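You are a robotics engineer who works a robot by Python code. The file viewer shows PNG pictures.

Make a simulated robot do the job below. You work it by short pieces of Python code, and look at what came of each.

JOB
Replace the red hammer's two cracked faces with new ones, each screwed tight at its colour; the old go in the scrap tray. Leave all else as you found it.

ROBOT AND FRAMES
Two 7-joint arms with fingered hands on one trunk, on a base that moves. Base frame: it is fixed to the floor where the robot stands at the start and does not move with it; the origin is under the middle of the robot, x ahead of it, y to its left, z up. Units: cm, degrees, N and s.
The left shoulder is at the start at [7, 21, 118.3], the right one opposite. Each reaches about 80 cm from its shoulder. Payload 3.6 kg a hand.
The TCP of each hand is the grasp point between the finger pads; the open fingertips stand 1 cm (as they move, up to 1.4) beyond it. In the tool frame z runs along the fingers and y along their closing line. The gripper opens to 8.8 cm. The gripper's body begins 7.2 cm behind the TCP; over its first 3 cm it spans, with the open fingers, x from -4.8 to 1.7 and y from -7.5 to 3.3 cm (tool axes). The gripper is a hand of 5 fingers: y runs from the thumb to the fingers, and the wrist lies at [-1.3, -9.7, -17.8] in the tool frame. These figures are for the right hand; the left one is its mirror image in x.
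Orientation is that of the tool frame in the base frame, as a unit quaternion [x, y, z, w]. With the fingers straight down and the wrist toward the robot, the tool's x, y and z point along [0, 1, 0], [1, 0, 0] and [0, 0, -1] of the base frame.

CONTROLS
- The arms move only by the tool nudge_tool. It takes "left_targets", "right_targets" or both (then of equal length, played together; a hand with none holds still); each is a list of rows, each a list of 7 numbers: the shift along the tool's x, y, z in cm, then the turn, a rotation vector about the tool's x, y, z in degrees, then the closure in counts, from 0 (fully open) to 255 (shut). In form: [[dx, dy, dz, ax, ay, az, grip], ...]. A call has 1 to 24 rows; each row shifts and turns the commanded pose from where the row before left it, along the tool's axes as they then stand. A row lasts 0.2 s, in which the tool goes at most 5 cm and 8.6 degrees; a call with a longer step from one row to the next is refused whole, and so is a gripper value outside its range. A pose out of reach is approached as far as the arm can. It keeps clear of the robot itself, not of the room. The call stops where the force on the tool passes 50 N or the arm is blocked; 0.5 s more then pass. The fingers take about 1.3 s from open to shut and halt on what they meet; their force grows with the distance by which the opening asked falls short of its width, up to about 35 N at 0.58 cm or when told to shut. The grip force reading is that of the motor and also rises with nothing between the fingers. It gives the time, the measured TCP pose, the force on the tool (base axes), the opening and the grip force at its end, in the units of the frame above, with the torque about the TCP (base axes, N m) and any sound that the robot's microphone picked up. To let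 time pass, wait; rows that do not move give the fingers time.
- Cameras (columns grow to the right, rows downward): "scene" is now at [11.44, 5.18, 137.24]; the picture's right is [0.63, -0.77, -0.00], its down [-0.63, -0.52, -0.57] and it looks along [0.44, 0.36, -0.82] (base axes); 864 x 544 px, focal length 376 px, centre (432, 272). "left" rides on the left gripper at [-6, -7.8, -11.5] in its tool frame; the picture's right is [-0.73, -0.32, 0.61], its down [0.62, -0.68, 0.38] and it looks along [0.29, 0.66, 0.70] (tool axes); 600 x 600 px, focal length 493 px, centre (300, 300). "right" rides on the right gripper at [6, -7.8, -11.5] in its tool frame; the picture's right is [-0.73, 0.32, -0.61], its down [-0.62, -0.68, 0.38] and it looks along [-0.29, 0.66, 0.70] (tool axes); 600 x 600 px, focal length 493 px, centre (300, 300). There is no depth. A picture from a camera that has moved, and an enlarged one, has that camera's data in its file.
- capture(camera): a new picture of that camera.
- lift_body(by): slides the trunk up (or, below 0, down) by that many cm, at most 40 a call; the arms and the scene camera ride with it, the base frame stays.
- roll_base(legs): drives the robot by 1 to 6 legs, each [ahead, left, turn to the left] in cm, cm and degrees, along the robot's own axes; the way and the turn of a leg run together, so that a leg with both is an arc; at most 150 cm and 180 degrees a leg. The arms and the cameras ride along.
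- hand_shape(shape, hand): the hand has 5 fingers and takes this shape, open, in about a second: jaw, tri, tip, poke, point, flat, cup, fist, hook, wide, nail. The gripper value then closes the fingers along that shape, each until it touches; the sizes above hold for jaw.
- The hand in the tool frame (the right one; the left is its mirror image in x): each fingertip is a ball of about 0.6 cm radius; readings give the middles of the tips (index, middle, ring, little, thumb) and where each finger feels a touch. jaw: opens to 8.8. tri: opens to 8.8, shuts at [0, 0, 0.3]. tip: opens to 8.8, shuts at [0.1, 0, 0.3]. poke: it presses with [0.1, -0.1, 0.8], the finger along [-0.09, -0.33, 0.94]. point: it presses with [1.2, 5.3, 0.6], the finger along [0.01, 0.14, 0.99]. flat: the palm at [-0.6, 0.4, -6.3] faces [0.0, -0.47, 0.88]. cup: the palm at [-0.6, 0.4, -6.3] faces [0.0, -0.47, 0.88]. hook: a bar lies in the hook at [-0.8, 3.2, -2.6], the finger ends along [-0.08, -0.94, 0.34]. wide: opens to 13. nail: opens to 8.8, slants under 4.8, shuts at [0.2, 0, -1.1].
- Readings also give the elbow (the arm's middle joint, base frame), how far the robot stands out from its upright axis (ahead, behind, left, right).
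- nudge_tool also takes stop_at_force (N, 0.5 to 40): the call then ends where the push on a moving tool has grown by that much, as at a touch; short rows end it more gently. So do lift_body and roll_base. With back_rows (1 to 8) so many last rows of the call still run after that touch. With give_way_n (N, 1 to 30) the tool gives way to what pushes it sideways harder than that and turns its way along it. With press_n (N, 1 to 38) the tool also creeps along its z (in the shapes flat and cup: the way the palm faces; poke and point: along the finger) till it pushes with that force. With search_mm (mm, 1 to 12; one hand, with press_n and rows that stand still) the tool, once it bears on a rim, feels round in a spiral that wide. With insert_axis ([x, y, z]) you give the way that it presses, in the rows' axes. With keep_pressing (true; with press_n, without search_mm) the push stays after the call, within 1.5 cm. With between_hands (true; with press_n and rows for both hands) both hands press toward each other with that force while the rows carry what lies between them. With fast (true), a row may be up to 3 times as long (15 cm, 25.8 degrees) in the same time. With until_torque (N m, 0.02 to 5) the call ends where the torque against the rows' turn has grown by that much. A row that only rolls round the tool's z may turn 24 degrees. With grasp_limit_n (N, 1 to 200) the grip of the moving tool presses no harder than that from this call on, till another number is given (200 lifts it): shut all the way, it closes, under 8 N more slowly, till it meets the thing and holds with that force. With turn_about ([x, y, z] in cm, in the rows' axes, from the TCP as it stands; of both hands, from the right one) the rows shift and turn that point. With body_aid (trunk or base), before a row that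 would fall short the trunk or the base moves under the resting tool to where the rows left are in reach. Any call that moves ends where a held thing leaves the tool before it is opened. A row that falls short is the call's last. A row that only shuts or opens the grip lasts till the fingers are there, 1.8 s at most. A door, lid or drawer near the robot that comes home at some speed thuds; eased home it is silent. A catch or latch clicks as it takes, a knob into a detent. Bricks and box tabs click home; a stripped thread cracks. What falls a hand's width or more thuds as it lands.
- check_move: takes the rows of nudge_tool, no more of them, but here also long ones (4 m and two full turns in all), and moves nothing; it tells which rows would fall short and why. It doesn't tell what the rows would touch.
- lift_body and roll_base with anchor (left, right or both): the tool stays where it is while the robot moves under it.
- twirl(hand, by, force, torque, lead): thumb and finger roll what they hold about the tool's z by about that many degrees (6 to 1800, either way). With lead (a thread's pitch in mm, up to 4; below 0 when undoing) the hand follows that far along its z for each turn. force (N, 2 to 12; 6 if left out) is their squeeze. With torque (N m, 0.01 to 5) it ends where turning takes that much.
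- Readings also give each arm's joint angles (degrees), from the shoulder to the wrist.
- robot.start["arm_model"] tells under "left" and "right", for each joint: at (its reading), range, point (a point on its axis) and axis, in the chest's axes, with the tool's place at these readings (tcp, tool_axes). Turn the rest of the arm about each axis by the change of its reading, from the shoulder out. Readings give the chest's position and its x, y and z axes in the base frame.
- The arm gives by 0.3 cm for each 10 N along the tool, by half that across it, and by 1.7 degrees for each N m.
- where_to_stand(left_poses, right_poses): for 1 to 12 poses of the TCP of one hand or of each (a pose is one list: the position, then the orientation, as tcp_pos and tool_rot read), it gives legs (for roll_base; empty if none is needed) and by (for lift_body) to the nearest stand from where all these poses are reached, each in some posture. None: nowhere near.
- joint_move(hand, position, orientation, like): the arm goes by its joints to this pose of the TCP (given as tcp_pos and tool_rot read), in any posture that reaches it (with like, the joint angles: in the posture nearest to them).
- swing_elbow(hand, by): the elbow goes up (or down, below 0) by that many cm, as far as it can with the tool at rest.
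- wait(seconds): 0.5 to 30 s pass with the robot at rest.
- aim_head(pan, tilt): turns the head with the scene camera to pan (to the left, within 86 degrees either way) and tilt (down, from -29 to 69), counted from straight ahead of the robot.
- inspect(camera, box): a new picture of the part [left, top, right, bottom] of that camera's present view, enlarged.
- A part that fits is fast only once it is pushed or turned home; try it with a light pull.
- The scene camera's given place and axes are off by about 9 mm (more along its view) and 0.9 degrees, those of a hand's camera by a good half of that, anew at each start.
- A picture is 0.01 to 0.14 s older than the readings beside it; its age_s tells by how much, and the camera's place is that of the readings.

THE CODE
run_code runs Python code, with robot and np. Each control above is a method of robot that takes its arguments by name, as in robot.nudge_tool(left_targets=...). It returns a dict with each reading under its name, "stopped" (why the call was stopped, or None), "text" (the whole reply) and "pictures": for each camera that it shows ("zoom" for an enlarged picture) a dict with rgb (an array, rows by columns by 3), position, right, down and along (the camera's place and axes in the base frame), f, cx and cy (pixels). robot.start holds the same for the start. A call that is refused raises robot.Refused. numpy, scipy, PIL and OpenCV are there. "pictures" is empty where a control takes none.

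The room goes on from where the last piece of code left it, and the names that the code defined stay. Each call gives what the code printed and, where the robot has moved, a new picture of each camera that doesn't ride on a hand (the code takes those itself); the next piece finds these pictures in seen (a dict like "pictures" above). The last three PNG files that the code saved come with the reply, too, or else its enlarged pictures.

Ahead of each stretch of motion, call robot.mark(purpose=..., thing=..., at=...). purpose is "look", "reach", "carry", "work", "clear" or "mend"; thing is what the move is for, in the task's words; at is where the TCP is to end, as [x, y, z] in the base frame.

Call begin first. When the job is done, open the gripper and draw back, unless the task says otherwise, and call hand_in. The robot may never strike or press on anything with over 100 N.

Request:
begin()

```text
The code runs in /workdir/runs/start0.
time: 0.0
left_tcp_pos: [36.43, 39.5, 90.96]
left_tool_rot: [0.707, 0.707, -0.001, 0.0]
left_force: [0.4, -0.5, -0.5]
left_ft_torque: [0.0, 0.01, -0.03]
left_finger_gap: 8.75
left_finger_force: 0.1
left_shape: jaw
left_fingertips: [[-0.48, 4.91, 0.18], [0.92, 5.06, 0.3], [2.25, 4.98, -0.07], [3.58, 4.9, -1.6], [-0.03, -4.93, 0.12]]
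left_joint angles: [-31.2, 47.1, 34.3, 132.7, 51.2, -73.7, 13.0]
left_elbow: [-1.35, 44.58, 100.19]
right_tcp_pos: [56.17, -5.62, 92.02]
right_tool_rot: [0.708, 0.707, 0.0, 0.001]
right_force: [0.6, 0.2, -0.1]
right_ft_torque: [0.0, 0.01, -0.04]
right_finger_gap: 8.78
right_finger_force: 0.0
right_shape: jaw
right_fingertips: [[0.48, 4.89, 0.27], [-0.83, 5.0, 0.3], [-2.3, 4.99, -0.02], [-3.61, 4.86, -1.58], [-0.02, -5.03, 0.12]]
right_joint angles: [70.4, 29.2, -80.4, 101.2, -141.8, 80.7, -107.9]
right_elbow: [33.82, -33.56, 109.45]
trunk travel left (down, up): [-71.8, 22.2]
robot x, y, heading: [-0.04, -0.12, 0.2]
stands out: [62.5, 26.7, 51.9, 39.8]
chest position: [0.22, 0.14, 118.2]
chest axes: [[1.0, 0.0, -0.002], [0.0, 1.0, -0.001], [0.002, 0.001, 1.0]]
head pan, tilt: [39.3, 54.8]
at 0 s; pictures: scene
```

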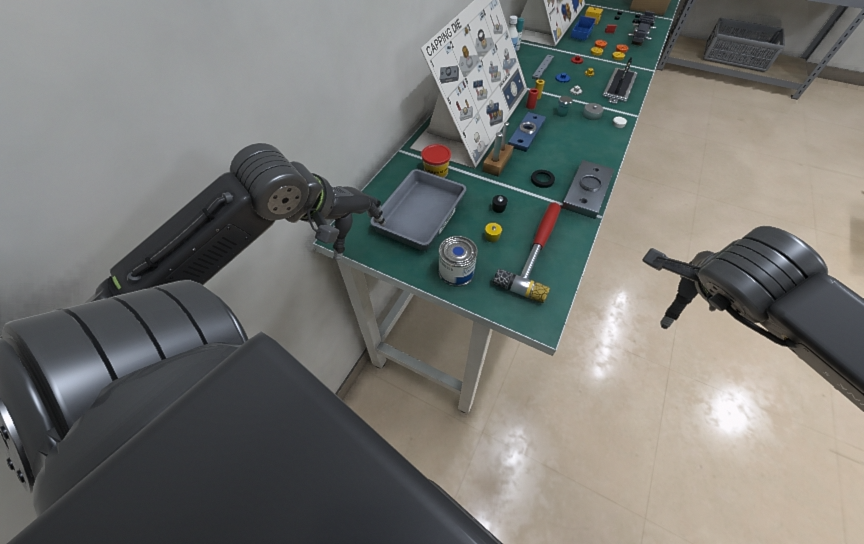

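```python
print(robot.start.keys())
p=robot.start['pictures']['scene']
print({k:v for k,v in p.items() if k!='rgb'})
print(robot.start['arm_model'])
r=robot.inspect(camera='scene',box=[440,180,620,320])
r2=robot.inspect(camera='scene',box=[340,120,520,280])
r3=robot.inspect(camera='scene',box=[480,255,560,315])
print({k:v for k,v in r['pictures']['zoom'].items() if k!='rgb'}, r['pictures']['zoom']['rgb'].shape)
```

```text
dict_keys(['stopped', 'text', 'time', 'left_tcp_pos', 'left_tool_rot', 'left_force', 'left_ft_torque', 'left_finger_gap', 'left_finger_force', 'left_shape', 'left_fingertips', 'left_joint angles', 'left_elbow', 'right_tcp_pos', 'right_tool_rot', 'right_force', 'right_ft_torque', 'right_finger_gap', 'right_finger_force', 'right_shape', 'right_fingertips', 'right_joint angles', 'right_elbow', 'trunk travel left (down, up)', 'robot x, y, heading', 'stands out', 'chest position', 'chest axes', 'head pan, tilt', 'pictures', 'arm_model'])
{'position': array([ 11.44,   5.18, 137.24]), 'right': array([ 6.335e-01, -7.737e-01, -5.000e-04]), 'down': array([-0.6333, -0.5182, -0.5749]), 'along': array([ 0.4445,  0.3645, -0.8182]), 'f': 376.4, 'cx': 432.0, 'cy': 272.0, 'age_s': 0.014}
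{'left': {'at': [-31.21, 47.14, 34.3, 132.7, 51.17, -73.7, 12.97], 'range': [[-66.0, 170.0], [-23.0, 147.0], [-147.0, 147.0], [2.0, 144.0], [-164.0, 164.0], [-81.0, 81.0], [-172.0, 172.0]], 'point': [[6.76, 14.12, 0.04], [6.76, 20.91, 0.05], [3.53, 27.66, -5.31], [-1.33, 44.53, -18.01], [8.26, 44.85, -16.22], [26.38, 40.58, -9.46], [29.7, 40.58, -13.84]], 'axis': [[0.0, -1.0, -0.001], [0.8563, 0.0005, -0.5164], [0.3513, -0.7335, 0.5818], [0.1698, -0.5612, -0.8101], [-0.9149, 0.2157, -0.3412], [-0.1788, -0.9744, -0.1365], [-0.6041, -0.0008, 0.7969]], 'slides': [False, False, False, False, False, False, False], 'tcp': [36.12, 39.33, -27.22], 'tool_axes': [[0.0, 1.0, 0.001], [1.0, 0.0, 0.0029], [0.0029, 0.001, -1.0]]}, 'right': {'at': [70.44, 29.2, -80.38, 101.23, -141.82, 80.66, -107.92], 'range': [[-66.0, 170.0], [-23.0, 147.0], [-147.0, 147.0], [2.0, 144.0], [-164.0, 164.0], [-81.0, 81.0], [-172.0, 172.0]], 'point': [[6.76, -14.35, 0.01], [6.76, -21.15, 0.01], [14.34, -25.63, -2.67], [33.5, -33.6, -8.93], [39.3, -25.75, -9.25], [46.01, -7.15, -8.16], [49.34, -7.15, -12.54]], 'axis': [[0.0, -1.0, -0.001], [-0.3329, 0.0009, -0.943], [0.8231, -0.4876, -0.2911], [0.2514, -0.1468, 0.9567], [0.3392, 0.9391, 0.055], [-0.758, 0.3074, -0.5753], [0.6049, 0.001, -0.7963]], 'slides': [False, False, False, False, False, False, False], 'tcp': [55.77, -5.87, -25.9], 'tool_axes': [[-0.0008, 1.0, 0.0007], [1.0, 0.0008, 0.0038], [0.0038, 0.0007, -1.0]]}}
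{'position': array([ 11.44,   5.18, 137.24]), 'right': array([ 6.335e-01, -7.737e-01, -5.000e-04]), 'down': array([-0.6333, -0.5182, -0.5749]), 'along': array([ 0.4445,  0.3645, -0.8182]), 'f': 1462.6, 'cx': 51.2, 'cy': 357.5, 'age_s': 0.014} (544, 864, 3)
at 0 s; pictures: 002_zoom.png, 003_zoom.png, 004_zoom.png
```

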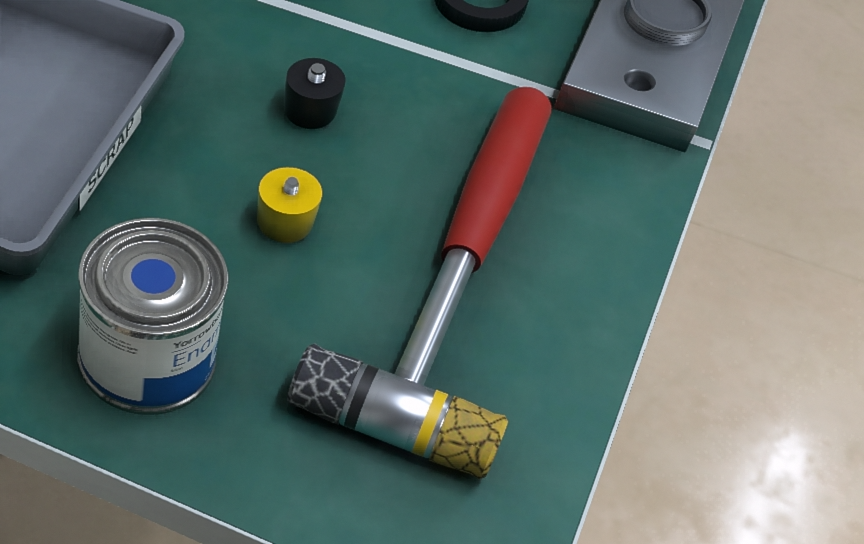

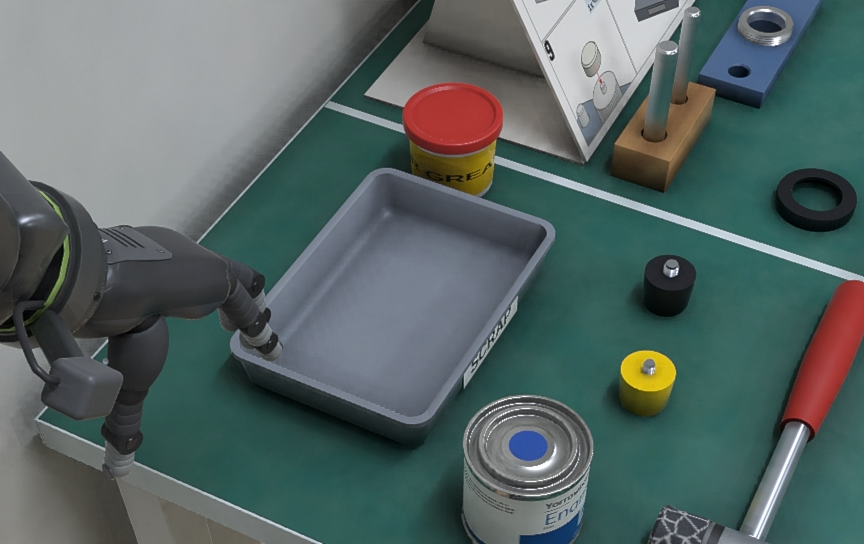

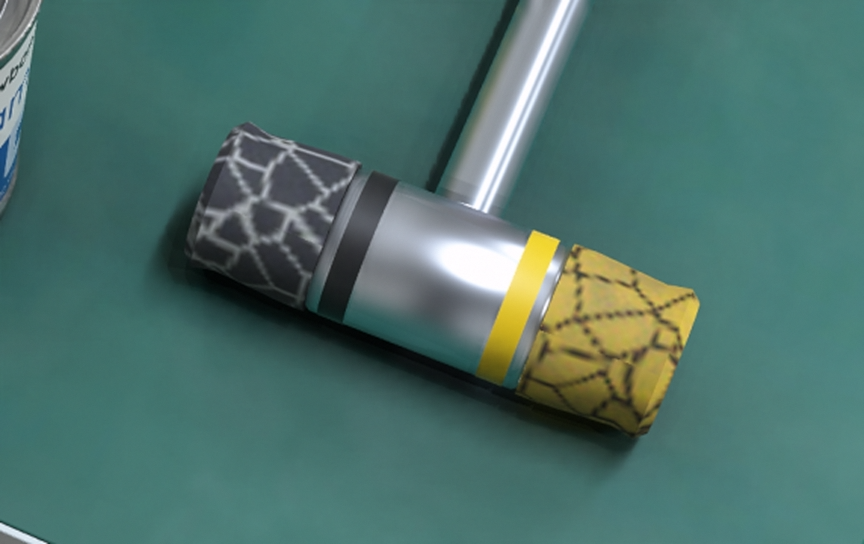

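```python
from PIL import Image
import cv2
from scipy.spatial.transform import Rotation as Rot
np.set_printoptions(precision=2,suppress=True)
L0=robot.capture(camera='left')['pictures']['left']
R0=robot.capture(camera='right')['pictures']['right']
S0=robot.capture(camera='scene')['pictures']['scene']
for n,p in (('L0',L0),('R0',R0)):
    Image.fromarray(p['rgb']).save(n+'.png'); print({k:v for k,v in p.items() if k!='rgb'})
```

```text
{'position': array([ 28.64,  33.54, 102.25]), 'right': array([-0.32, -0.73, -0.61]), 'down': array([-0.68,  0.62, -0.38]), 'along': array([ 0.66,  0.29, -0.7 ]), 'f': 493.1, 'cx': 300.0, 'cy': 300.0, 'age_s': 0.027}
{'position': array([ 48.35,   0.4 , 103.58]), 'right': array([ 0.32, -0.73,  0.61]), 'down': array([-0.68, -0.62, -0.38]), 'along': array([ 0.66, -0.29, -0.7 ]), 'f': 493.1, 'cx': 300.0, 'cy': 300.0, 'age_s': 0.04}
at 0 s; pictures: L0.png, R0.png
```

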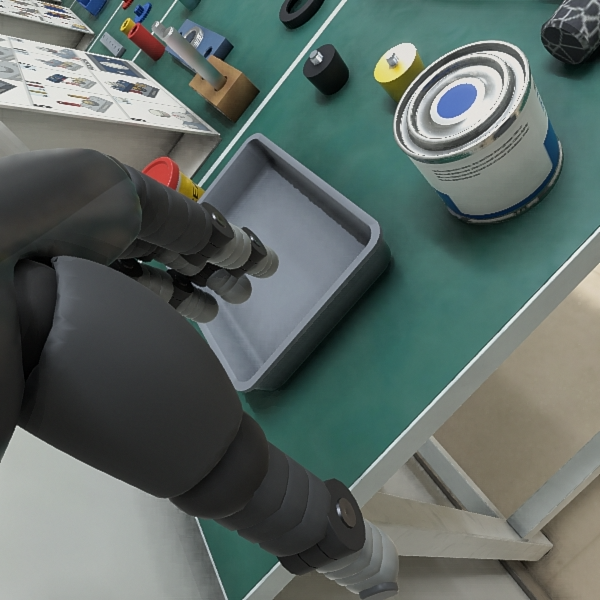

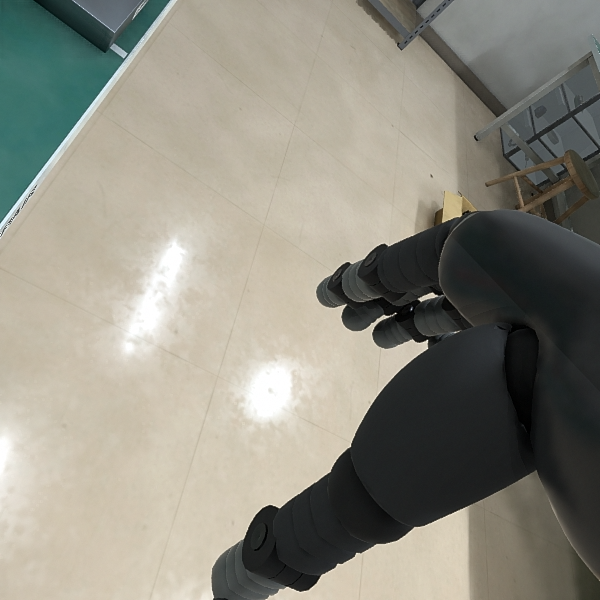

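```python
def ray(p,u,v):
    d=p['along']+p['right']*(u-p['cx'])/p['f']+p['down']*(v-p['cy'])/p['f']
    return np.array(p['position'],float),d/np.linalg.norm(d)
def onz(p,u,v,z):
    o,d=ray(p,u,v); return o+d*(z-o[2])/d[2]
def tri(*obs):
    A=np.zeros((3,3));b=np.zeros(3);rs=[]
    for p,u,v in obs:
        o,d=ray(p,u,v);M=np.eye(3)-np.outer(d,d);A+=M;b+=M@o;rs.append((o,M))
    x=np.linalg.solve(A,b)
    return x,[float(np.linalg.norm(M@(x-o))) for o,M in rs]
def proj(p,X):
    d=np.array(X,float)-p['position'];z=d@p['along']
    return np.array([p['cx']+p['f']*(d@p['right'])/z,p['cy']+p['f']*(d@p['down'])/z])
def zoom(cam,box,name=None):
    p=robot.inspect(camera=cam,box=[int(b) for b in box])['pictures']['zoom']
    if name: Image.fromarray(p['rgb']).save(name+'.png')
    return p
ZL=zoom('left',[290,10,490,210],'ZL')
ZS=zoom('scene',[430,185,560,267],'ZS')
ZS2=zoom('scene',[470,190,560,247],'ZS2')
for z in (ZL,ZS,ZS2): print(z['rgb'].shape,z['f'],z['cx'],z['cy'])
```

```text
(600, 600, 3) 1479.4 30.0 870.0
(544, 864, 3) 2497.1 14.0 577.2
(544, 864, 3) 3592.4 -360.1 782.6
at 0 s; pictures: ZL.png, ZS.png, ZS2.png
```

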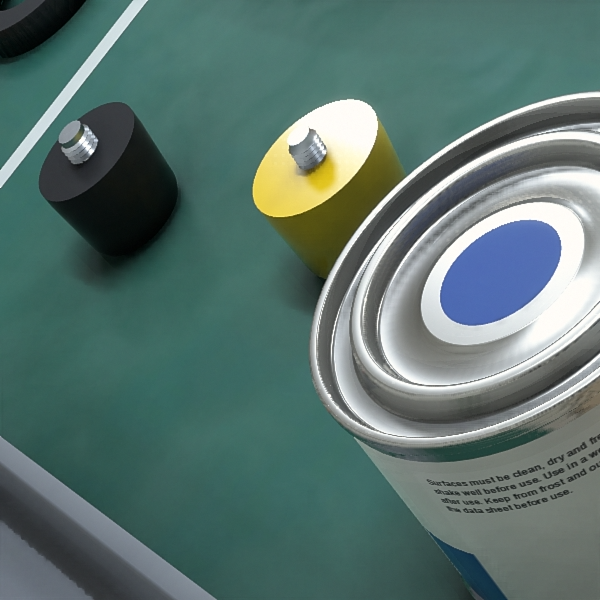

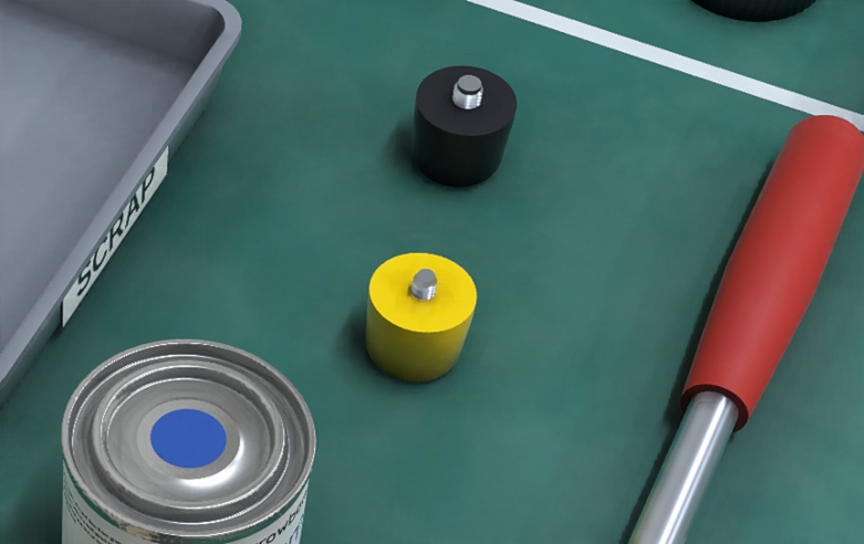

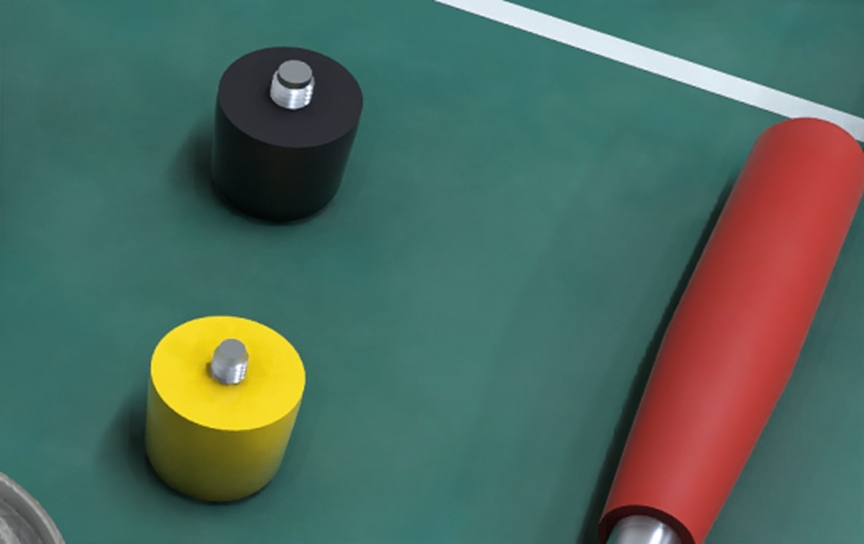

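```python
print('black tip',tri((ZL,70,132),(ZS2,295,72)))
print('black top',tri((ZL,87,152),(ZS2,290,97)))
print('yel tip',tri((ZL,298,136),(ZS2,231,351)))
print('yel top',tri((ZL,315,158),(ZS2,228,373)))
print('can dot',tri((ZL,501,272),(ZS,188,438)))
ZH=zoom('scene',[480,255,560,315],'ZH')
ZT=zoom('scene',[300,130,620,370],'ZT')
```

```text
black tip (array([66.01, 31.46, 81.88]), [0.707112180065808, 0.707112180065812])
black top (array([66.01, 31.45, 81.14]), [0.7084274508548257, 0.7084274508548577])
yel tip (array([58.73, 28.09, 81.6 ]), [0.8312758444569726, 0.8312758444569716])
yel top (array([58.78, 28.06, 80.86]), [0.8092498338940712, 0.8092498338940798])
can dot (array([47.54, 28.58, 84.45]), [0.8627614732980611, 0.8627614732980586])
at 0 s; pictures: ZH.png, ZT.png
```

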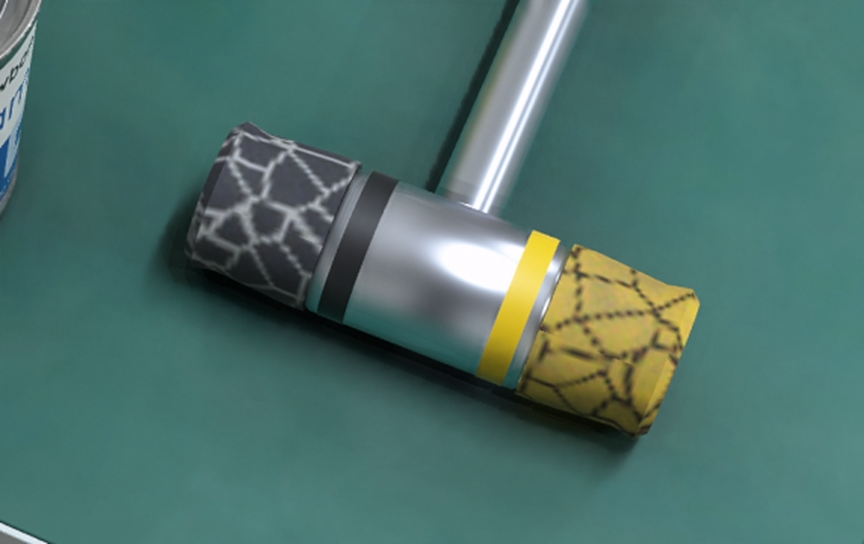

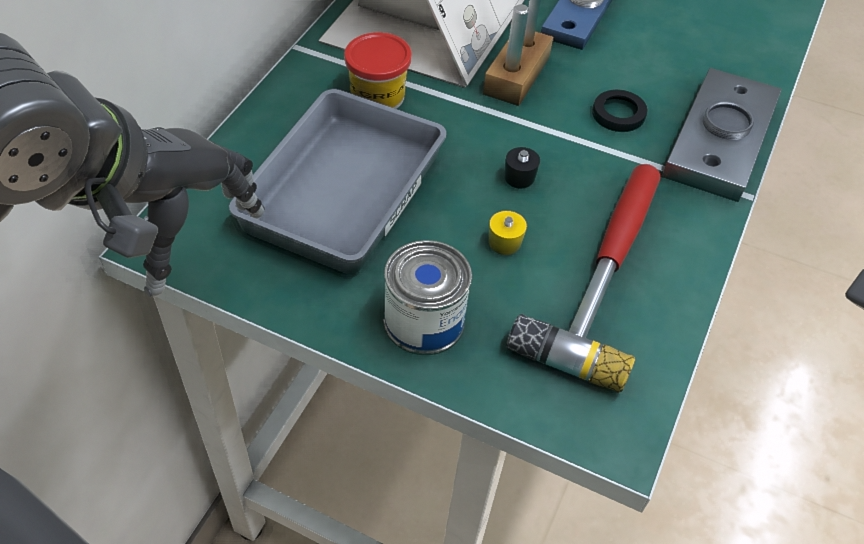

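```python
st=robot.start
def T_of(r,h):
    return np.array(r[h+'_tcp_pos'],float),Rot.from_quat(r[h+'_tool_rot']).as_matrix()
def tips(r,h):
    p,R=T_of(r,h); return np.array([p+R@np.array(t) for t in r[h+'_fingertips']])
def draw(p,pts,name,rad=None,col=(255,0,0)):
    im=p['rgb'].copy()
    for X in pts:
        uv=proj(p,X); z=(np.array(X)-p['position'])@p['along']
        if z<=0: continue
        rr=3 if rad is None else int(round(p['f']*rad/z))
        cv2.circle(im,(int(round(uv[0])),int(round(uv[1]))),rr,col,1)
    Image.fromarray(im).save(name+'.png')
zt=77.5
for n,(u,v,z) in dict(corner=(648,498,zt),corner2=(101,257,zt),edge=(826,0,zt),hb=(512,330,zt+1.8),hy=(630,373,zt+1.8),hc=(570,352,zt+1.8),grip0=(608,260,zt+1.6),gripend=(650,168,zt+1.5),t1=(333,88,zt+4),t2=(447,128,zt+4),t3=(352,264,zt+4),t4=(229,207,zt+4),can=(428,274,84.5),plate=(742,198,zt)).items():
    print(n,onz(ZT,u,v,z))
Za=zoom('scene',[300,180,400,260]); draw(Za,tips(st,'left'),'Za',0.6)
Zb=zoom('scene',[630,260,730,340]); draw(Zb,tips(st,'right'),'Zb',0.6)
draw(L0,tips(st,'left'),'Lc',0.6)
```

```text
corner [44.68  5.44 77.5 ]
corner2 [34.13 55.06 77.5 ]
edge [113.04  19.59  77.5 ]
hb [49.78 21.32 79.3 ]
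hy [52.26 11.72 79.3 ]
hc [50.94 16.48 79.3 ]
grip0 [61.47 19.02 79.1 ]
gripend [74.01 21.7  79.  ]
t1 [61.37 50.64 81.5 ]
t2 [63.87 38.5  81.5 ]
t3 [45.44 34.84 81.5 ]
t4 [43.51 47.38 81.5 ]
can [46.62 27.97 84.5 ]
plate [77.59 13.39 77.5 ]
at 0 s; pictures: Za.png, Zb.png, Lc.png
```

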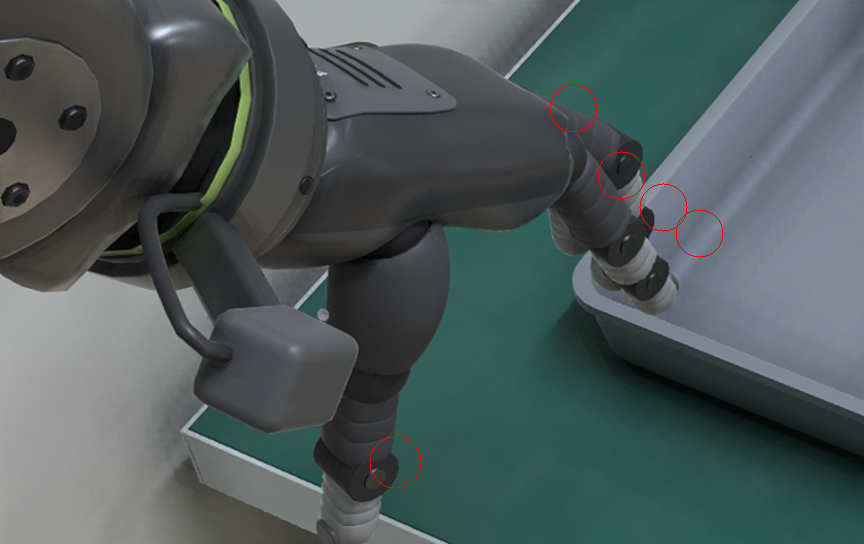

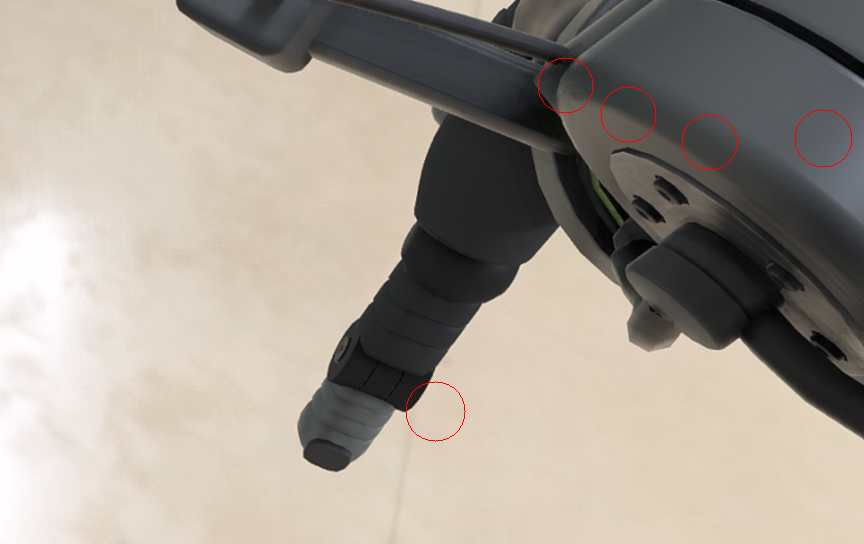

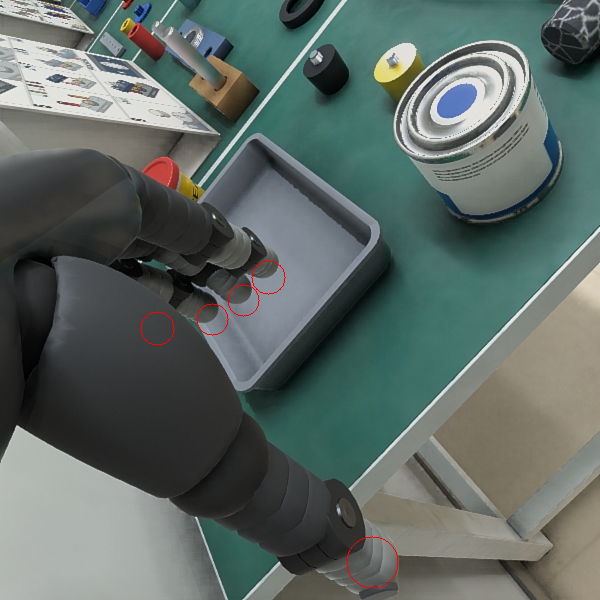

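```python
for uv in [(338,394),(365,356)]: print('wall foot',onz(S0,*uv,0))
for uv in [(465,412),(378,366)]: print('leg foot',onz(S0,*uv,0))
Zc=zoom('scene',[290,200,390,270],'Zc')
ZL2=zoom('left',[170,110,410,410],'ZL2')
ZL3=zoom('left',[290,470,430,600],'ZL3')
for z in (Zc,ZL2,ZL3): print(z['f'],z['cx'],z['cy'])
```

```text
wall foot [22.51 58.44  0.  ]
wall foot [39.05 61.24  0.  ]
leg foot [46.61 19.    0.  ]
leg foot [39.33 54.57  0.  ]
2925.2 1147.0 559.5
986.3 320.0 380.0
2113.5 42.9 -685.7
at 0 s; pictures: Zc.png, ZL2.png, ZL3.png
```

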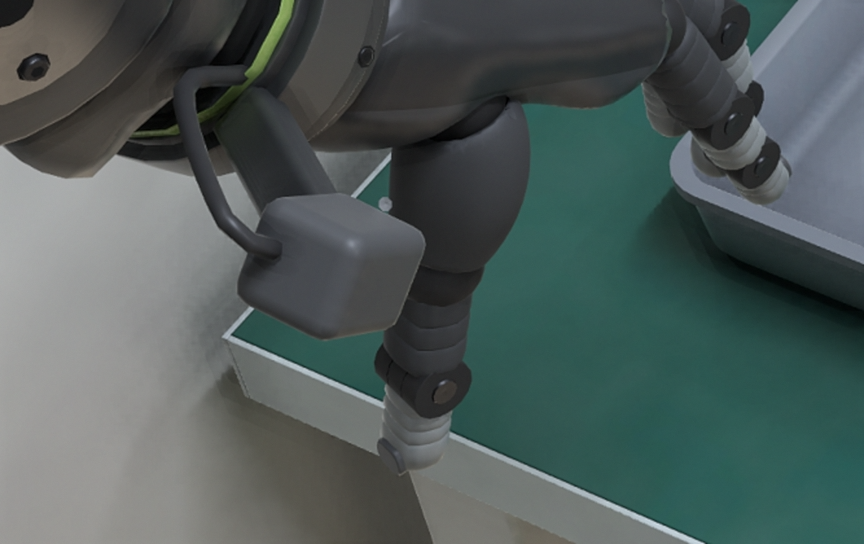

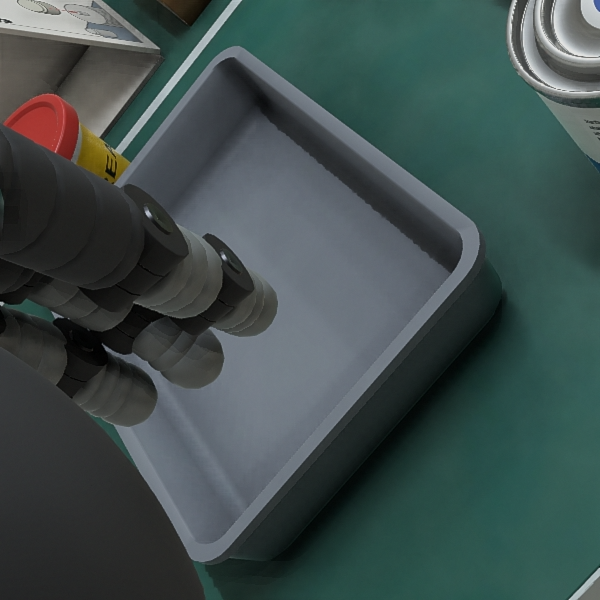

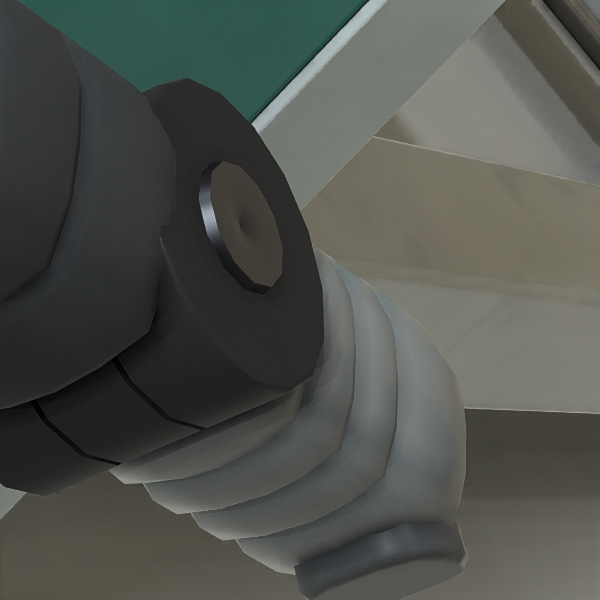

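```python
ZR=zoom('right',[0,0,200,200],'ZR')
ZP=zoom('scene',[550,150,640,230],'ZP')
ZL4=zoom('left',[300,30,410,110],'ZL4')
for z in (ZR,ZP,ZL4): print(z['f'],z['cx'],z['cy'])
```

```text
1479.4 900.0 900.0
2559.6 -676.4 829.6
2689.9 0.0 1554.5
at 0 s; pictures: ZR.png, ZP.png, ZL4.png
```

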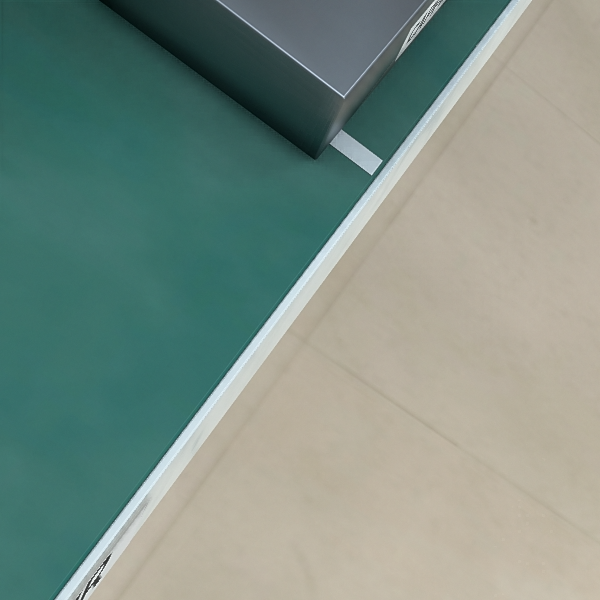

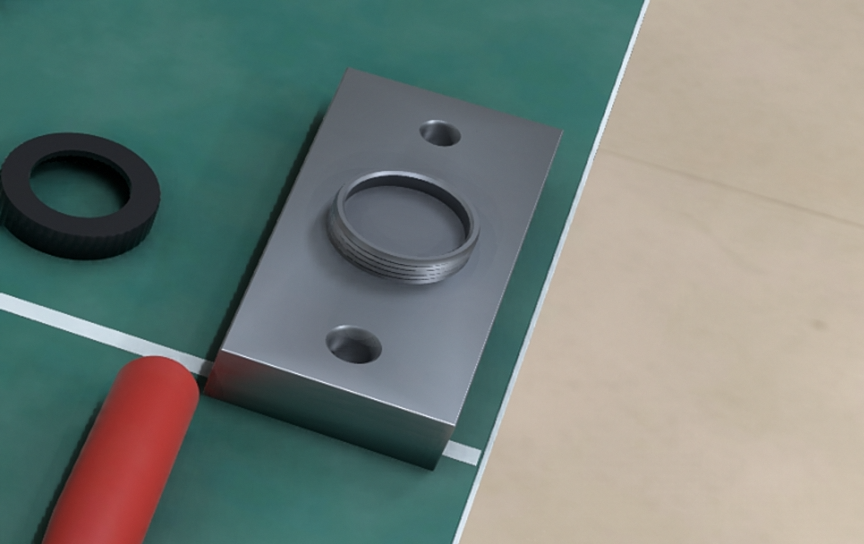

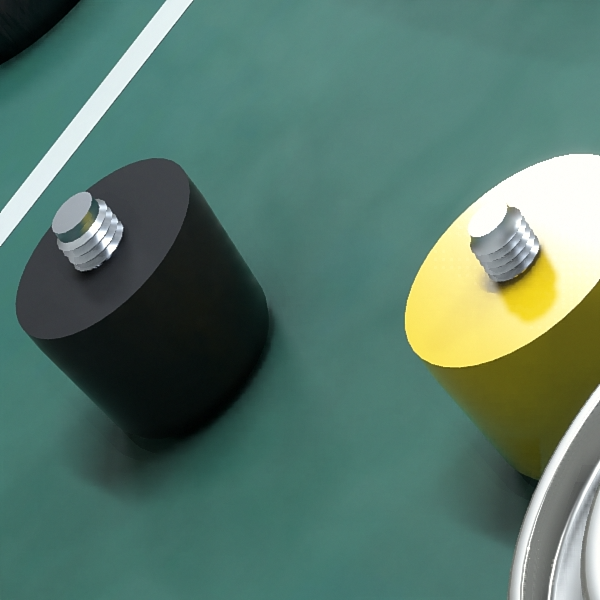

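```python
from scipy.optimize import least_squares
CAL={c:np.zeros(6) for c in ('scene','left','right')}
def nomR(p):
    M=np.column_stack([p['right'],p['down'],p['along']]); U,_,Vt=np.linalg.svd(M); return U@Vt
def cor(p,cam,c=None):
    c=CAL[cam] if c is None else c
    R=nomR(p); R2=R@Rot.from_rotvec(np.radians(c[3:])).as_matrix()
    q=dict(p); q['position']=np.array(p['position'])+R@c[:3]; q['right'],q['down'],q['along']=R2.T
    return q
OBS=[] # (point name, cam, pic, u, v, sigma in px of the base picture)
KNOWN={}
def ob(n,cam,p,u,v,s=0.7): OBS.append((n,cam,{k:w for k,w in p.items() if k!='rgb'},u,v,s))
for n,a,b in [('btip',(ZL4,74,214),(ZS2,295,72)),('btop',(ZL4,103,248),(ZS2,290,97)),('ytip',(ZL4,488,218),(ZS2,231,351)),('ytop',(ZL,315,158),(ZS2,228,373)),('can',(ZL,501,272),(ZS,188,438)),
              ('thpin',(ZL3,245,226),(Zc,444,391)),('dip',(ZL2,232,262),(Zc,762,167)),('pip',(ZL2,156,218),(Zc,733,123))]:
    ob(n,'left',*a); ob(n,'scene',*b)
for n,a,b in [('pl1',(ZR,344,97),(ZP,456,425)),('pl0',(ZR,314,159),(ZP,434,470)),('tp1',(ZR,382,161),(ZP,482,451)),('tp2',(ZR,373,175),(ZP,478,466))]:
    ob(n,'right',*a); ob(n,'scene',*b)
tl=tips(st,'left');tr=tips(st,'right')
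KNOWN.update(li=(tl[0],0.15),lm=(tl[1],0.15),lr=(tl[2],0.15),lt=(tl[4],0.2),ri=(tr[0],0.15),rm=(tr[1],0.15),rr=(tr[2],0.15),rt=(tr[4],0.2))
ob('li','left',ZL2,246,305,2);ob('lm','left',ZL2,192,357,2);ob('lr','left',ZL2,125,395,2);ob('lt','left',ZL3,365,490,4)
ob('li','scene',Zc,765,178,1);ob('lt','scene',Zc,413,440,1);ob('rt','scene',Zb,328,438,1)
ob('ri','right',R0,332,292,2);ob('rm','right',R0,357,315,2);ob('rr','right',R0,388,333,2)
BF={'scene':376.4,'left':493.1,'right':493.1}
def ba(extra=None,verbose=True):
    names=sorted({o[0] for o in OBS}); cams=['scene','left','right']
    X0=[]
    for n in names:
        if n in KNOWN: X0.append(KNOWN[n][0])
        else: X0.append(tri(*[(cor(o[2],o[1]),o[3],o[4]) for o in OBS if o[0]==n])[0])
    x0=np.concatenate([np.concatenate([CAL[c] for c in cams]),np.ravel(X0)])
    def f(x):
        C={c:x[6*i:6*i+6] for i,c in enumerate(cams)}; P={n:x[18+3*i:21+3*i] for i,n in enumerate(names)}
        r=[]
        for n,cam,p,u,v,s in OBS:
            r+=list((proj(cor(p,cam,C[cam]),P[n])-[u,v])*BF[cam]/p['f']/s)
        for c in cams:
            k=1 if c=='scene' else 0.6
            r+=list(C[c]/(k*np.array([.6,.6,.9,.7,.7,.7])))
        for n in names:
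            if n in KNOWN: r+=list((P[n]-KNOWN[n][0])/KNOWN[n][1])
        if extra: r+=list(extra(C,P))
        return np.array(r)
    s=least_squares(f,x0,loss='soft_l1',f_scale=2)
    for i,c in enumerate(cams): CAL[c]=s.x[6*i:6*i+6]
    P={n:s.x[18+3*i:21+3*i] for i,n in enumerate(names)}
    if verbose:
        print(CAL,'cost',s.cost); rr=f(s.x)
        print([(o[0],o[1],rr[2*i:2*i+2].round(1).tolist()) for i,o in enumerate(OBS) if np.abs(rr[2*i:2*i+2]).max()>1.5])
    return P
def ex(C,P): return [(P['btop'][2]-P['ytop'][2])/0.05,(P['pl0'][2]-P['tp1'][2])/0.1,(P['tp2'][2]-P['tp1'][2])/0.1,(P['btop'][2]-P['tp1'][2]-3)/0.4]
P=ba(ex)
for n in P: print(n,P[n], P[n]-KNOWN[n][0] if n in KNOWN else '')
```

```text
{'scene': array([ 0.85, -0.66, -1.1 ,  0.47,  0.36,  0.54]), 'left': array([ 0.13,  0.38,  0.76, -0.13,  0.22,  0.22]), 'right': array([-0.2 , -0.29,  0.07,  0.31,  0.1 ,  0.32])} cost 8.158369021563914
[]
btip [71.16 31.97 78.81] 
btop [71.07 31.95 78.09] 
can [50.26 28.78 82.28] 
dip [40.72 38.2  92.16] 
li [41.36 38.95 90.76] [ 0.02 -0.07 -0.01]
lm [41.48 40.41 90.63] [-0.01 -0.01 -0.02]
lr [41.44 41.74 91.05] [ 0.03 -0.01  0.03]
lt [31.28 39.48 90.84] [-0.22  0.01 -0.01]
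pip [39.98 38.04 94.2 ] 
pl0 [82.39 12.82 75.07] 
pl1 [82.63 12.87 77.04] 
ri [61.1  -5.16 91.8 ] [ 0.04 -0.01  0.05]
rm [61.14 -6.52 91.74] [-0.02 -0.07  0.01]
rr [61.18 -7.91 92.06] [0.02 0.02 0.01]
rt [51.12 -5.48 91.84] [-0.02  0.15 -0.05]
thpin [31.94 38.52 92.76] 
tp1 [84.24 11.91 75.07] 
tp2 [83.54 11.74 75.07] 
ytip [62.66 28.25 78.96] 
ytop [62.74 28.22 78.09]
at 0 s; pictures: none, as the robot has not moved
```

```python
zt=75.05
ZTc=cor(ZT,'scene'); ZHc=cor(ZH,'scene')
for n,(u,v,z) in dict(corner=(648,498,zt),corner2=(101,257,zt),edge=(826,0,zt),hb=(512,330,zt+1.8),hy=(630,373,zt+1.8),hc=(570,352,zt+1.8),grip0=(608,260,zt+1.6),gripend=(650,168,zt+1.5),t1=(333,88,zt+4),t2=(447,128,zt+4),t3=(352,264,zt+4),t4=(229,207,zt+4),can=(428,274,82.3),plate=(742,198,zt)).items():
    print(n,onz(ZTc,u,v,z))
S0c=cor(S0,'scene')
for uv in [(338,394),(365,356)]: print('wall foot',onz(S0c,*uv,0))
for uv in [(465,412),(378,366)]: print('leg foot',onz(S0c,*uv,0))
def circ(c,a,r,n=48):
    a=np.array(a,float);a/=np.linalg.norm(a);e=np.cross(a,[0,0,1.]) if abs(a[2])<.9 else np.cross(a,[1.,0,0]);e/=np.linalg.norm(e);g=np.cross(a,e)
    t=np.linspace(0,2*np.pi,n,endpoint=False); return np.array(c)+r*(np.outer(np.cos(t),e)+np.outer(np.sin(t),g))
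def overlay(p,curves,name,cols=None):
    im=p['rgb'].copy()
    for k,C in enumerate(curves):
        uv=np.array([proj(p,X) for X in C])
        cv2.polylines(im,[np.round(uv*8).astype(np.int32)],True,(255,0,0) if cols is None else cols[k],1,cv2.LINE_AA,3)
    Image.fromarray(im).save(name+'.png')
# head edge points
for n,(u,v) in dict(b_out1=(247,122),b_out2=(187,258),b_in1=(361,163),b_in2=(303,308),y_in1=(575,244),y_in2=(517,392),y_out1=(699,291),y_out2=(643,436),sh1=(440,192),sh2=(499,213),sh3=(519,0),sh4=(590,0)).items(): print(n,onz(ZHc,u,v,zt+1.8))
overlay(cor(ZS2,'scene'),[circ(P[k]-[0,0,d],[0,0,1],r) for k in('btop','ytop') for d,r in((0,1.8),(3,1.8),(-0.8,.4))],'o1')
overlay(cor(ZL4,'left'),[circ(P[k]-[0,0,d],[0,0,1],r) for k in('btop','ytop') for d,r in((0,1.8),(3,1.8),(-0.8,.4))],'o2')
```

```text
corner [47.74  4.68 75.05]
corner2 [37.18 57.89 75.05]
edge [121.7   19.06  75.05]
hb [53.52 21.61 76.85]
hy [56.03 11.3  76.85]
hc [54.69 16.41 76.85]
grip0 [66.05 19.02 76.65]
gripend [79.61 21.76 76.55]
t1 [66.64 53.16 79.05]
t2 [69.13 40.02 79.05]
t3 [49.15 36.23 79.05]
t4 [47.27 49.77 79.05]
can [50.27 28.79 82.3 ]
plate [83.21 12.8  75.05]
wall foot [24.59 58.98  0.  ]
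wall foot [41.38 61.68  0.  ]
leg foot [48.5  18.79  0.  ]
leg foot [41.58 54.91  0.  ]
b_out1 [55.54 21.89 76.85]
b_out2 [51.63 20.92 76.85]
b_in1 [56.17 19.31 76.85]
b_in2 [52.11 18.26 76.85]
y_in1 [57.22 14.52 76.85]
y_in2 [53.13 13.59 76.85]
y_out1 [57.81 11.82 76.85]
y_out2 [53.83 10.98 76.85]
sh1 [56.58 17.53 76.85]
sh2 [56.9  16.23 76.85]
sh3 [62.37 18.9  76.85]
sh4 [63.39 17.63 76.85]
at 0 s; pictures: o1.png, o2.png
```

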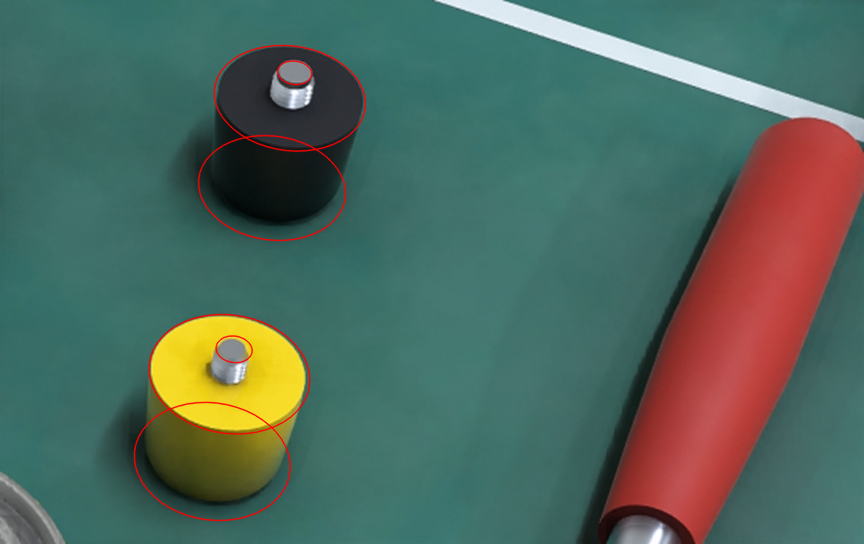

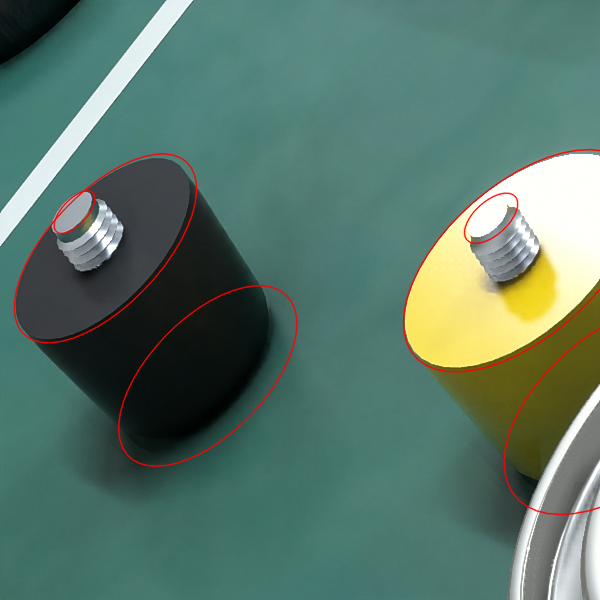

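```python
AM=st['arm_model']
def rotm(a,t):
    x,y,z=a;c,s=np.cos(t),np.sin(t);C=1-c
    return np.array([[c+x*x*C,x*y*C-z*s,x*z*C+y*s],[y*x*C+z*s,c+y*y*C,y*z*C-x*s],[z*x*C-y*s,z*y*C+x*s,c+z*z*C]])
MD={}
for h in AM:
    m=AM[h];ax=np.array(m['axis']);ax/=np.linalg.norm(ax,axis=1)[:,None]
    U,_,Vt=np.linalg.svd(np.array(m['tool_axes']).T)
    MD[h]=dict(at=np.array(m['at']),rg=np.array(m['range']),pt=np.array(m['point']),ax=ax,tcp=np.array(m['tcp']),R=U@Vt)
def fk(h,q):
    m=MD[h];R=np.eye(3);t=np.zeros(3);pts=[];axs=[]
    for i in range(7):
        pts.append(R@m['pt'][i]+t);axs.append(R@m['ax'][i])
        Ri=rotm(m['ax'][i],np.radians(q[i]-m['at'][i]));ti=m['pt'][i]-Ri@m['pt'][i]
        t=R@ti+t;R=R@Ri
    return R@m['tcp']+t,R@m['R'],np.array(pts),np.array(axs)
def Rz(d): return rotm([0,0,1],np.radians(d))
def tochest(stand,p,R):
    C=Rz(stand[2]);return C.T@(np.array(p,float)-[stand[0],stand[1],stand[3]]),C.T@R
def logR(R): return Rot.from_matrix(R).as_rotvec()
def ikc(h,p,R,q0,it=80,null=0.15):
    m=MD[h];q=np.array(q0,float);lo,hi=m['rg'].T;mid=(lo+hi)/2;half=(hi-lo)/2
    for k in range(it):
        pp,RR,pts,axs=fk(h,q)
        e=np.r_[(p-pp)/20,logR(R@RR.T)]
        J=np.vstack([np.cross(axs,pp-pts).T/20,axs.T])
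        u=(q-mid)/half
        W=np.diag(1/(1+8*np.abs(u)**12))
        Ji=W@J.T@np.linalg.inv(J@W@J.T+1e-3*np.eye(6))
        dq=Ji@e
        if k<it-8: dq+=(np.eye(7)-np.linalg.pinv(J)@J)@(-null*u**5*2)
        n=np.abs(dq).max()
        if n>0.3:dq*=0.3/n
        q=np.clip(q+np.degrees(dq),lo+1,hi-1)
        if n<2e-3 and np.linalg.norm(e)<2e-3:break
    pp,RR,pts,axs=fk(h,q)
    err=np.linalg.norm(p-pp)+20*np.linalg.norm(logR(R@RR.T))
    return q,err,np.minimum(q-lo,hi-q).min(),pts
def ik(h,stand,p,R,q0,**k):
    q,e,m,pts=ikc(h,*tochest(stand,p,R),q0,**k)
    return q,e,m,pts@Rz(stand[2]).T+[stand[0],stand[1],stand[3]]
def fr(z=None,y=None,x=None):
    n=lambda v:np.array(v,float)/np.linalg.norm(v)
    if z is not None and y is not None:
        z=n(z);y=n(np.array(y)-z*(z@y));x=np.cross(y,z)
    elif z is not None:
        z=n(z);x=n(np.array(x)-z*(z@x));y=np.cross(z,x)
    else:
        y=n(y);x=n(np.array(x)-y*(y@x));z=np.cross(x,y)
    return np.column_stack([x,y,z])
def hd(a,e=0): a,e=np.radians([a,e]);return np.array([np.cos(a)*np.cos(e),np.sin(a)*np.cos(e),np.sin(e)])
DN=np.array([0,0,-1.]);UP=-DN
def down(a): return fr(z=DN,y=hd(a))
rng=np.random.default_rng(0)
def sols(h,stand,p,R,n=10):
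    out=[];lo,hi=MD[h]['rg'].T
    for k in range(n):
        q0=np.array([20,30,0,90,0,0,0])+rng.uniform(-1,1,7)*[40,25,50,30,150,70,160]
        q,e,m,pts=ik(h,stand,p,R,q0)
        if e<0.3 and not any(np.abs(q[4:]-o[0][4:]).max()<50 for o in out): out.append((q,m,pts[3]))
    return sorted(out,key=lambda o:-o[1])
s0=(0,0,0,118.2)
import time;t0=time.time()
for W in ([42,0,100],[42,8,92]):
  print('L down at',W)
  for a in range(-180,180,30):
    print(a,[(o[0].round().astype(int).tolist(),round(o[1]),o[2].round().tolist()) for o in sols('left',s0,W,down(a),6)[:2]])
print(time.time()-t0)
```

```text
L down at [42, 0, 100]
-180 []
-150 [([105, 18, -113, 87, -35, 75, 83], 6, [36.0, 28.0, 125.0]), ([98, 20, -102, 87, 135, -80, -91], 1, [36.0, 29.0, 122.0])]
-120 [([100, 29, -103, 99, -50, 60, 116], 21, [35.0, 33.0, 122.0]), ([89, 30, -90, 99, 120, -68, -57], 13, [35.0, 34.0, 118.0])]
-90 [([86, 37, -86, 112, 98, -57, -18], 24, [33.0, 37.0, 117.0]), ([120, 28, -127, 112, -46, 28, 142], 20, [32.0, 33.0, 131.0])]
-60 [([90, 39, -91, 123, 72, -56, 30], 21, [33.0, 38.0, 118.0])]
-30 [([105, 31, -106, 128, 58, -64, 78], 16, [34.0, 34.0, 125.0])]
0 [([124, 14, -121, 126, -113, 67, -62], 14, [33.0, 26.0, 134.0]), ([121, 15, -119, 126, 66, -70, 117], 11, [33.0, 26.0, 133.0])]
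30 [([130, 0, -125, 118, 88, -72, 140], 9, [31.0, 19.0, 137.0])]
60 [([133, -10, -130, 105, 111, -75, 152], 6, [30.0, 13.0, 137.0])]
90 [([133, -17, -137, 92, 135, -80, 161], 1, [29.0, 10.0, 136.0])]
120 []
150 []
L down at [42, 8, 92]
-180 [([106, 15, -130, 86, -37, 80, 46], 1, [36.0, 27.0, 125.0]), ([106, 15, -130, 86, 143, -80, -133], 1, [36.0, 27.0, 125.0])]
-150 [([96, 30, -114, 91, -46, 73, 76], 8, [35.0, 34.0, 120.0]), ([90, 32, -105, 91, 128, -78, -100], 3, [34.0, 35.0, 117.0])]
-120 [([87, 42, -101, 102, -59, 62, 108], 19, [32.0, 39.0, 116.0]), ([79, 42, -91, 102, 115, -67, -69], 14, [31.0, 39.0, 114.0])]
-90 [([79, 50, -92, 114, -81, 50, 146], 26, [28.0, 43.0, 114.0]), ([70, 50, -82, 114, 95, -56, -33], 25, [28.0, 42.0, 111.0])]
-60 [([67, 53, -81, 125, 65, -54, 14], 19, [26.0, 44.0, 111.0]), ([94, 51, -113, 125, -113, 38, -156], 16, [28.0, 43.0, 119.0])]
-30 [([78, 50, -95, 132, 42, -64, 63], 12, [28.0, 42.0, 113.0])]
0 [([106, 31, -125, 133, -137, 73, -65], 8, [34.0, 35.0, 124.0]), ([101, 34, -120, 133, 42, -76, 111], 5, [33.0, 36.0, 122.0])]
30 []
60 []
90 [([118, -2, -137, 103, -68, 78, -7], 3, [35.0, 18.0, 131.0])]
120 [([116, -3, -141, 93, -49, 80, 4], 1, [35.0, 17.0, 130.0])]
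150 []
8.88380217552185
at 0 s; pictures: none, as the robot has not moved
```

```python
def rollR(u,a):
    # roll 0: tool y points as far up/forward as possible
    u=np.array(u,float)
    ref=UP if abs(u[2])<0.95 else hd(-60)
    return fr(z=u,y=ref)@Rz(a)
def rollrange(h,stand,p,u,mm=6):
    best=[]
    for o in sols(h,stand,p,rollR(u,0),8)[:2]:
        ends=[]
        for sg in(-1,1):
            q=o[0];a=0
            while abs(a)<260:
                q2,e,m,pts=ik(h,stand,p,rollR(u,a+sg*10),q,it=25)
                if e>0.3 or m<mm or np.abs(q2-q).max()>35 or pts[3][2]>stand[3]+8:break
                q=q2;a+=sg*10
            ends.append(a)
        best.append((ends,o[0].round().astype(int).tolist(),o[2].round().tolist()))
    return best
t0=time.time()
for W in ([40,0,98],[45,5,88]):
  print(W)
  for az,el in[(-90,0),(-60,0),(-30,0),(-90,-30),(-60,-30),(-30,-30),(-90,-55),(-60,-55),(-30,-55),(0,-90)]:
    print(az,el,rollrange('left',s0,W,hd(az,el)))
print(time.time()-t0)
```

```text
[40, 0, 98]
-90 0 [([-260, 20], [27, 36, -58, 92, 4, 63, 50], [20.0, 37.0, 96.0]), ([-260, 10], [49, 41, -90, 92, -151, -68, -149], [26.0, 39.0, 102.0])]
-60 0 [([-100, 170], [14, 40, -57, 109, 28, 44, 7], [15.0, 39.0, 94.0]), ([-100, 120], [-12, -1, -8, 109, 127, -57, -108], [3.0, 20.0, 88.0])]
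-30 0 [([-130, 110], [-13, 17, -35, 116, 18, 33, -16], [2.0, 28.0, 89.0]), ([-130, 80], [17, 37, -74, 116, -113, -58, 127], [15.0, 37.0, 94.0])]
-90 -30 [([-90, 230], [31, 44, -52, 108, -32, 41, 86], [20.0, 41.0, 99.0]), ([-90, 40], [13, 25, -23, 108, 117, -60, -72], [16.0, 33.0, 91.0])]
-60 -30 [([-40, 200], [15, 48, -49, 128, 17, 1, 25], [15.0, 42.0, 98.0]), ([-40, 190], [-4, 26, -22, 128, 86, -28, -55], [7.0, 33.0, 90.0])]
-30 -30 [([-90, 170], [-20, 8, -27, 137, 7, -19, -9], [-1.0, 24.0, 89.0]), ([-90, 170], [-11, 23, -38, 137, -35, -24, 43], [4.0, 31.0, 89.0])]
-90 -55 [([-60, 120], [61, 51, -77, 117, -55, 31, 121], [26.0, 43.0, 108.0]), ([-60, 60], [35, 41, -44, 117, 102, -51, -46], [23.0, 39.0, 99.0])]
-60 -55 [([0, 160], [23, 42, -42, 136, 45, -42, 6], [18.0, 40.0, 97.0]), ([0, 50], [46, 53, -68, 136, -150, 29, -147], [22.0, 44.0, 105.0])]
-30 -55 []
0 -90 [([-30, 80], [87, 39, -92, 127, 66, -56, 34], [32.0, 38.0, 117.0])]
[45, 5, 88]
-90 0 []
-60 0 [([-260, 260], [8, 25, -37, 78, -2, 64, 34], [13.0, 32.0, 90.0]), ([-260, 0], [24, 36, -68, 78, -152, -68, -166], [19.0, 37.0, 95.0])]
-30 0 [([-150, 200], [-6, 17, -31, 89, 12, 52, -1], [6.0, 28.0, 88.0]), ([-30, 110], [22, 35, -77, 89, -121, -71, 150], [17.0, 36.0, 94.0])]
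-90 -30 [([-240, 20], [37, 41, -64, 80, -16, 59, 64], [23.0, 39.0, 99.0]), ([-250, 10], [68, 41, -115, 80, -153, -62, -144], [29.0, 39.0, 108.0])]
-60 -30 [([-120, 260], [-5, 15, -9, 103, 108, -48, -88], [7.0, 28.0, 88.0]), ([-70, 0], [28, 51, -69, 103, -150, -27, -164], [18.0, 43.0, 100.0])]
-30 -30 [([-40, 130], [-13, 21, -26, 115, 36, 3, -23], [3.0, 31.0, 89.0]), ([-120, 110], [-14, 19, -23, 115, -22, 3, 33], [2.0, 30.0, 89.0])]
-90 -55 [([-170, 70], [58, 48, -85, 94, -31, 40, 85], [26.0, 42.0, 107.0]), ([-170, 40], [30, 38, -43, 94, 114, -58, -74], [21.0, 38.0, 97.0])]
-60 -55 [([-80, 250], [50, 56, -85, 115, 20, -4, 39], [22.0, 45.0, 106.0]), ([-80, 220], [9, 36, -29, 115, 73, -37, -37], [13.0, 38.0, 93.0])]
-30 -55 [([-80, 230], [-6, 21, -26, 127, 10, -40, 8], [6.0, 31.0, 89.0]), ([-80, 70], [52, 50, -96, 127, 153, 51, -89], [24.0, 43.0, 105.0])]
0 -90 [([-50, 80], [62, 44, -80, 114, 61, -52, 11], [28.0, 40.0, 107.0]), ([-80, 0], [92, 41, -116, 114, -117, 32, -153], [32.0, 39.0, 118.0])]
16.760945796966553
at 0 s; pictures: none, as the robot has not moved
```

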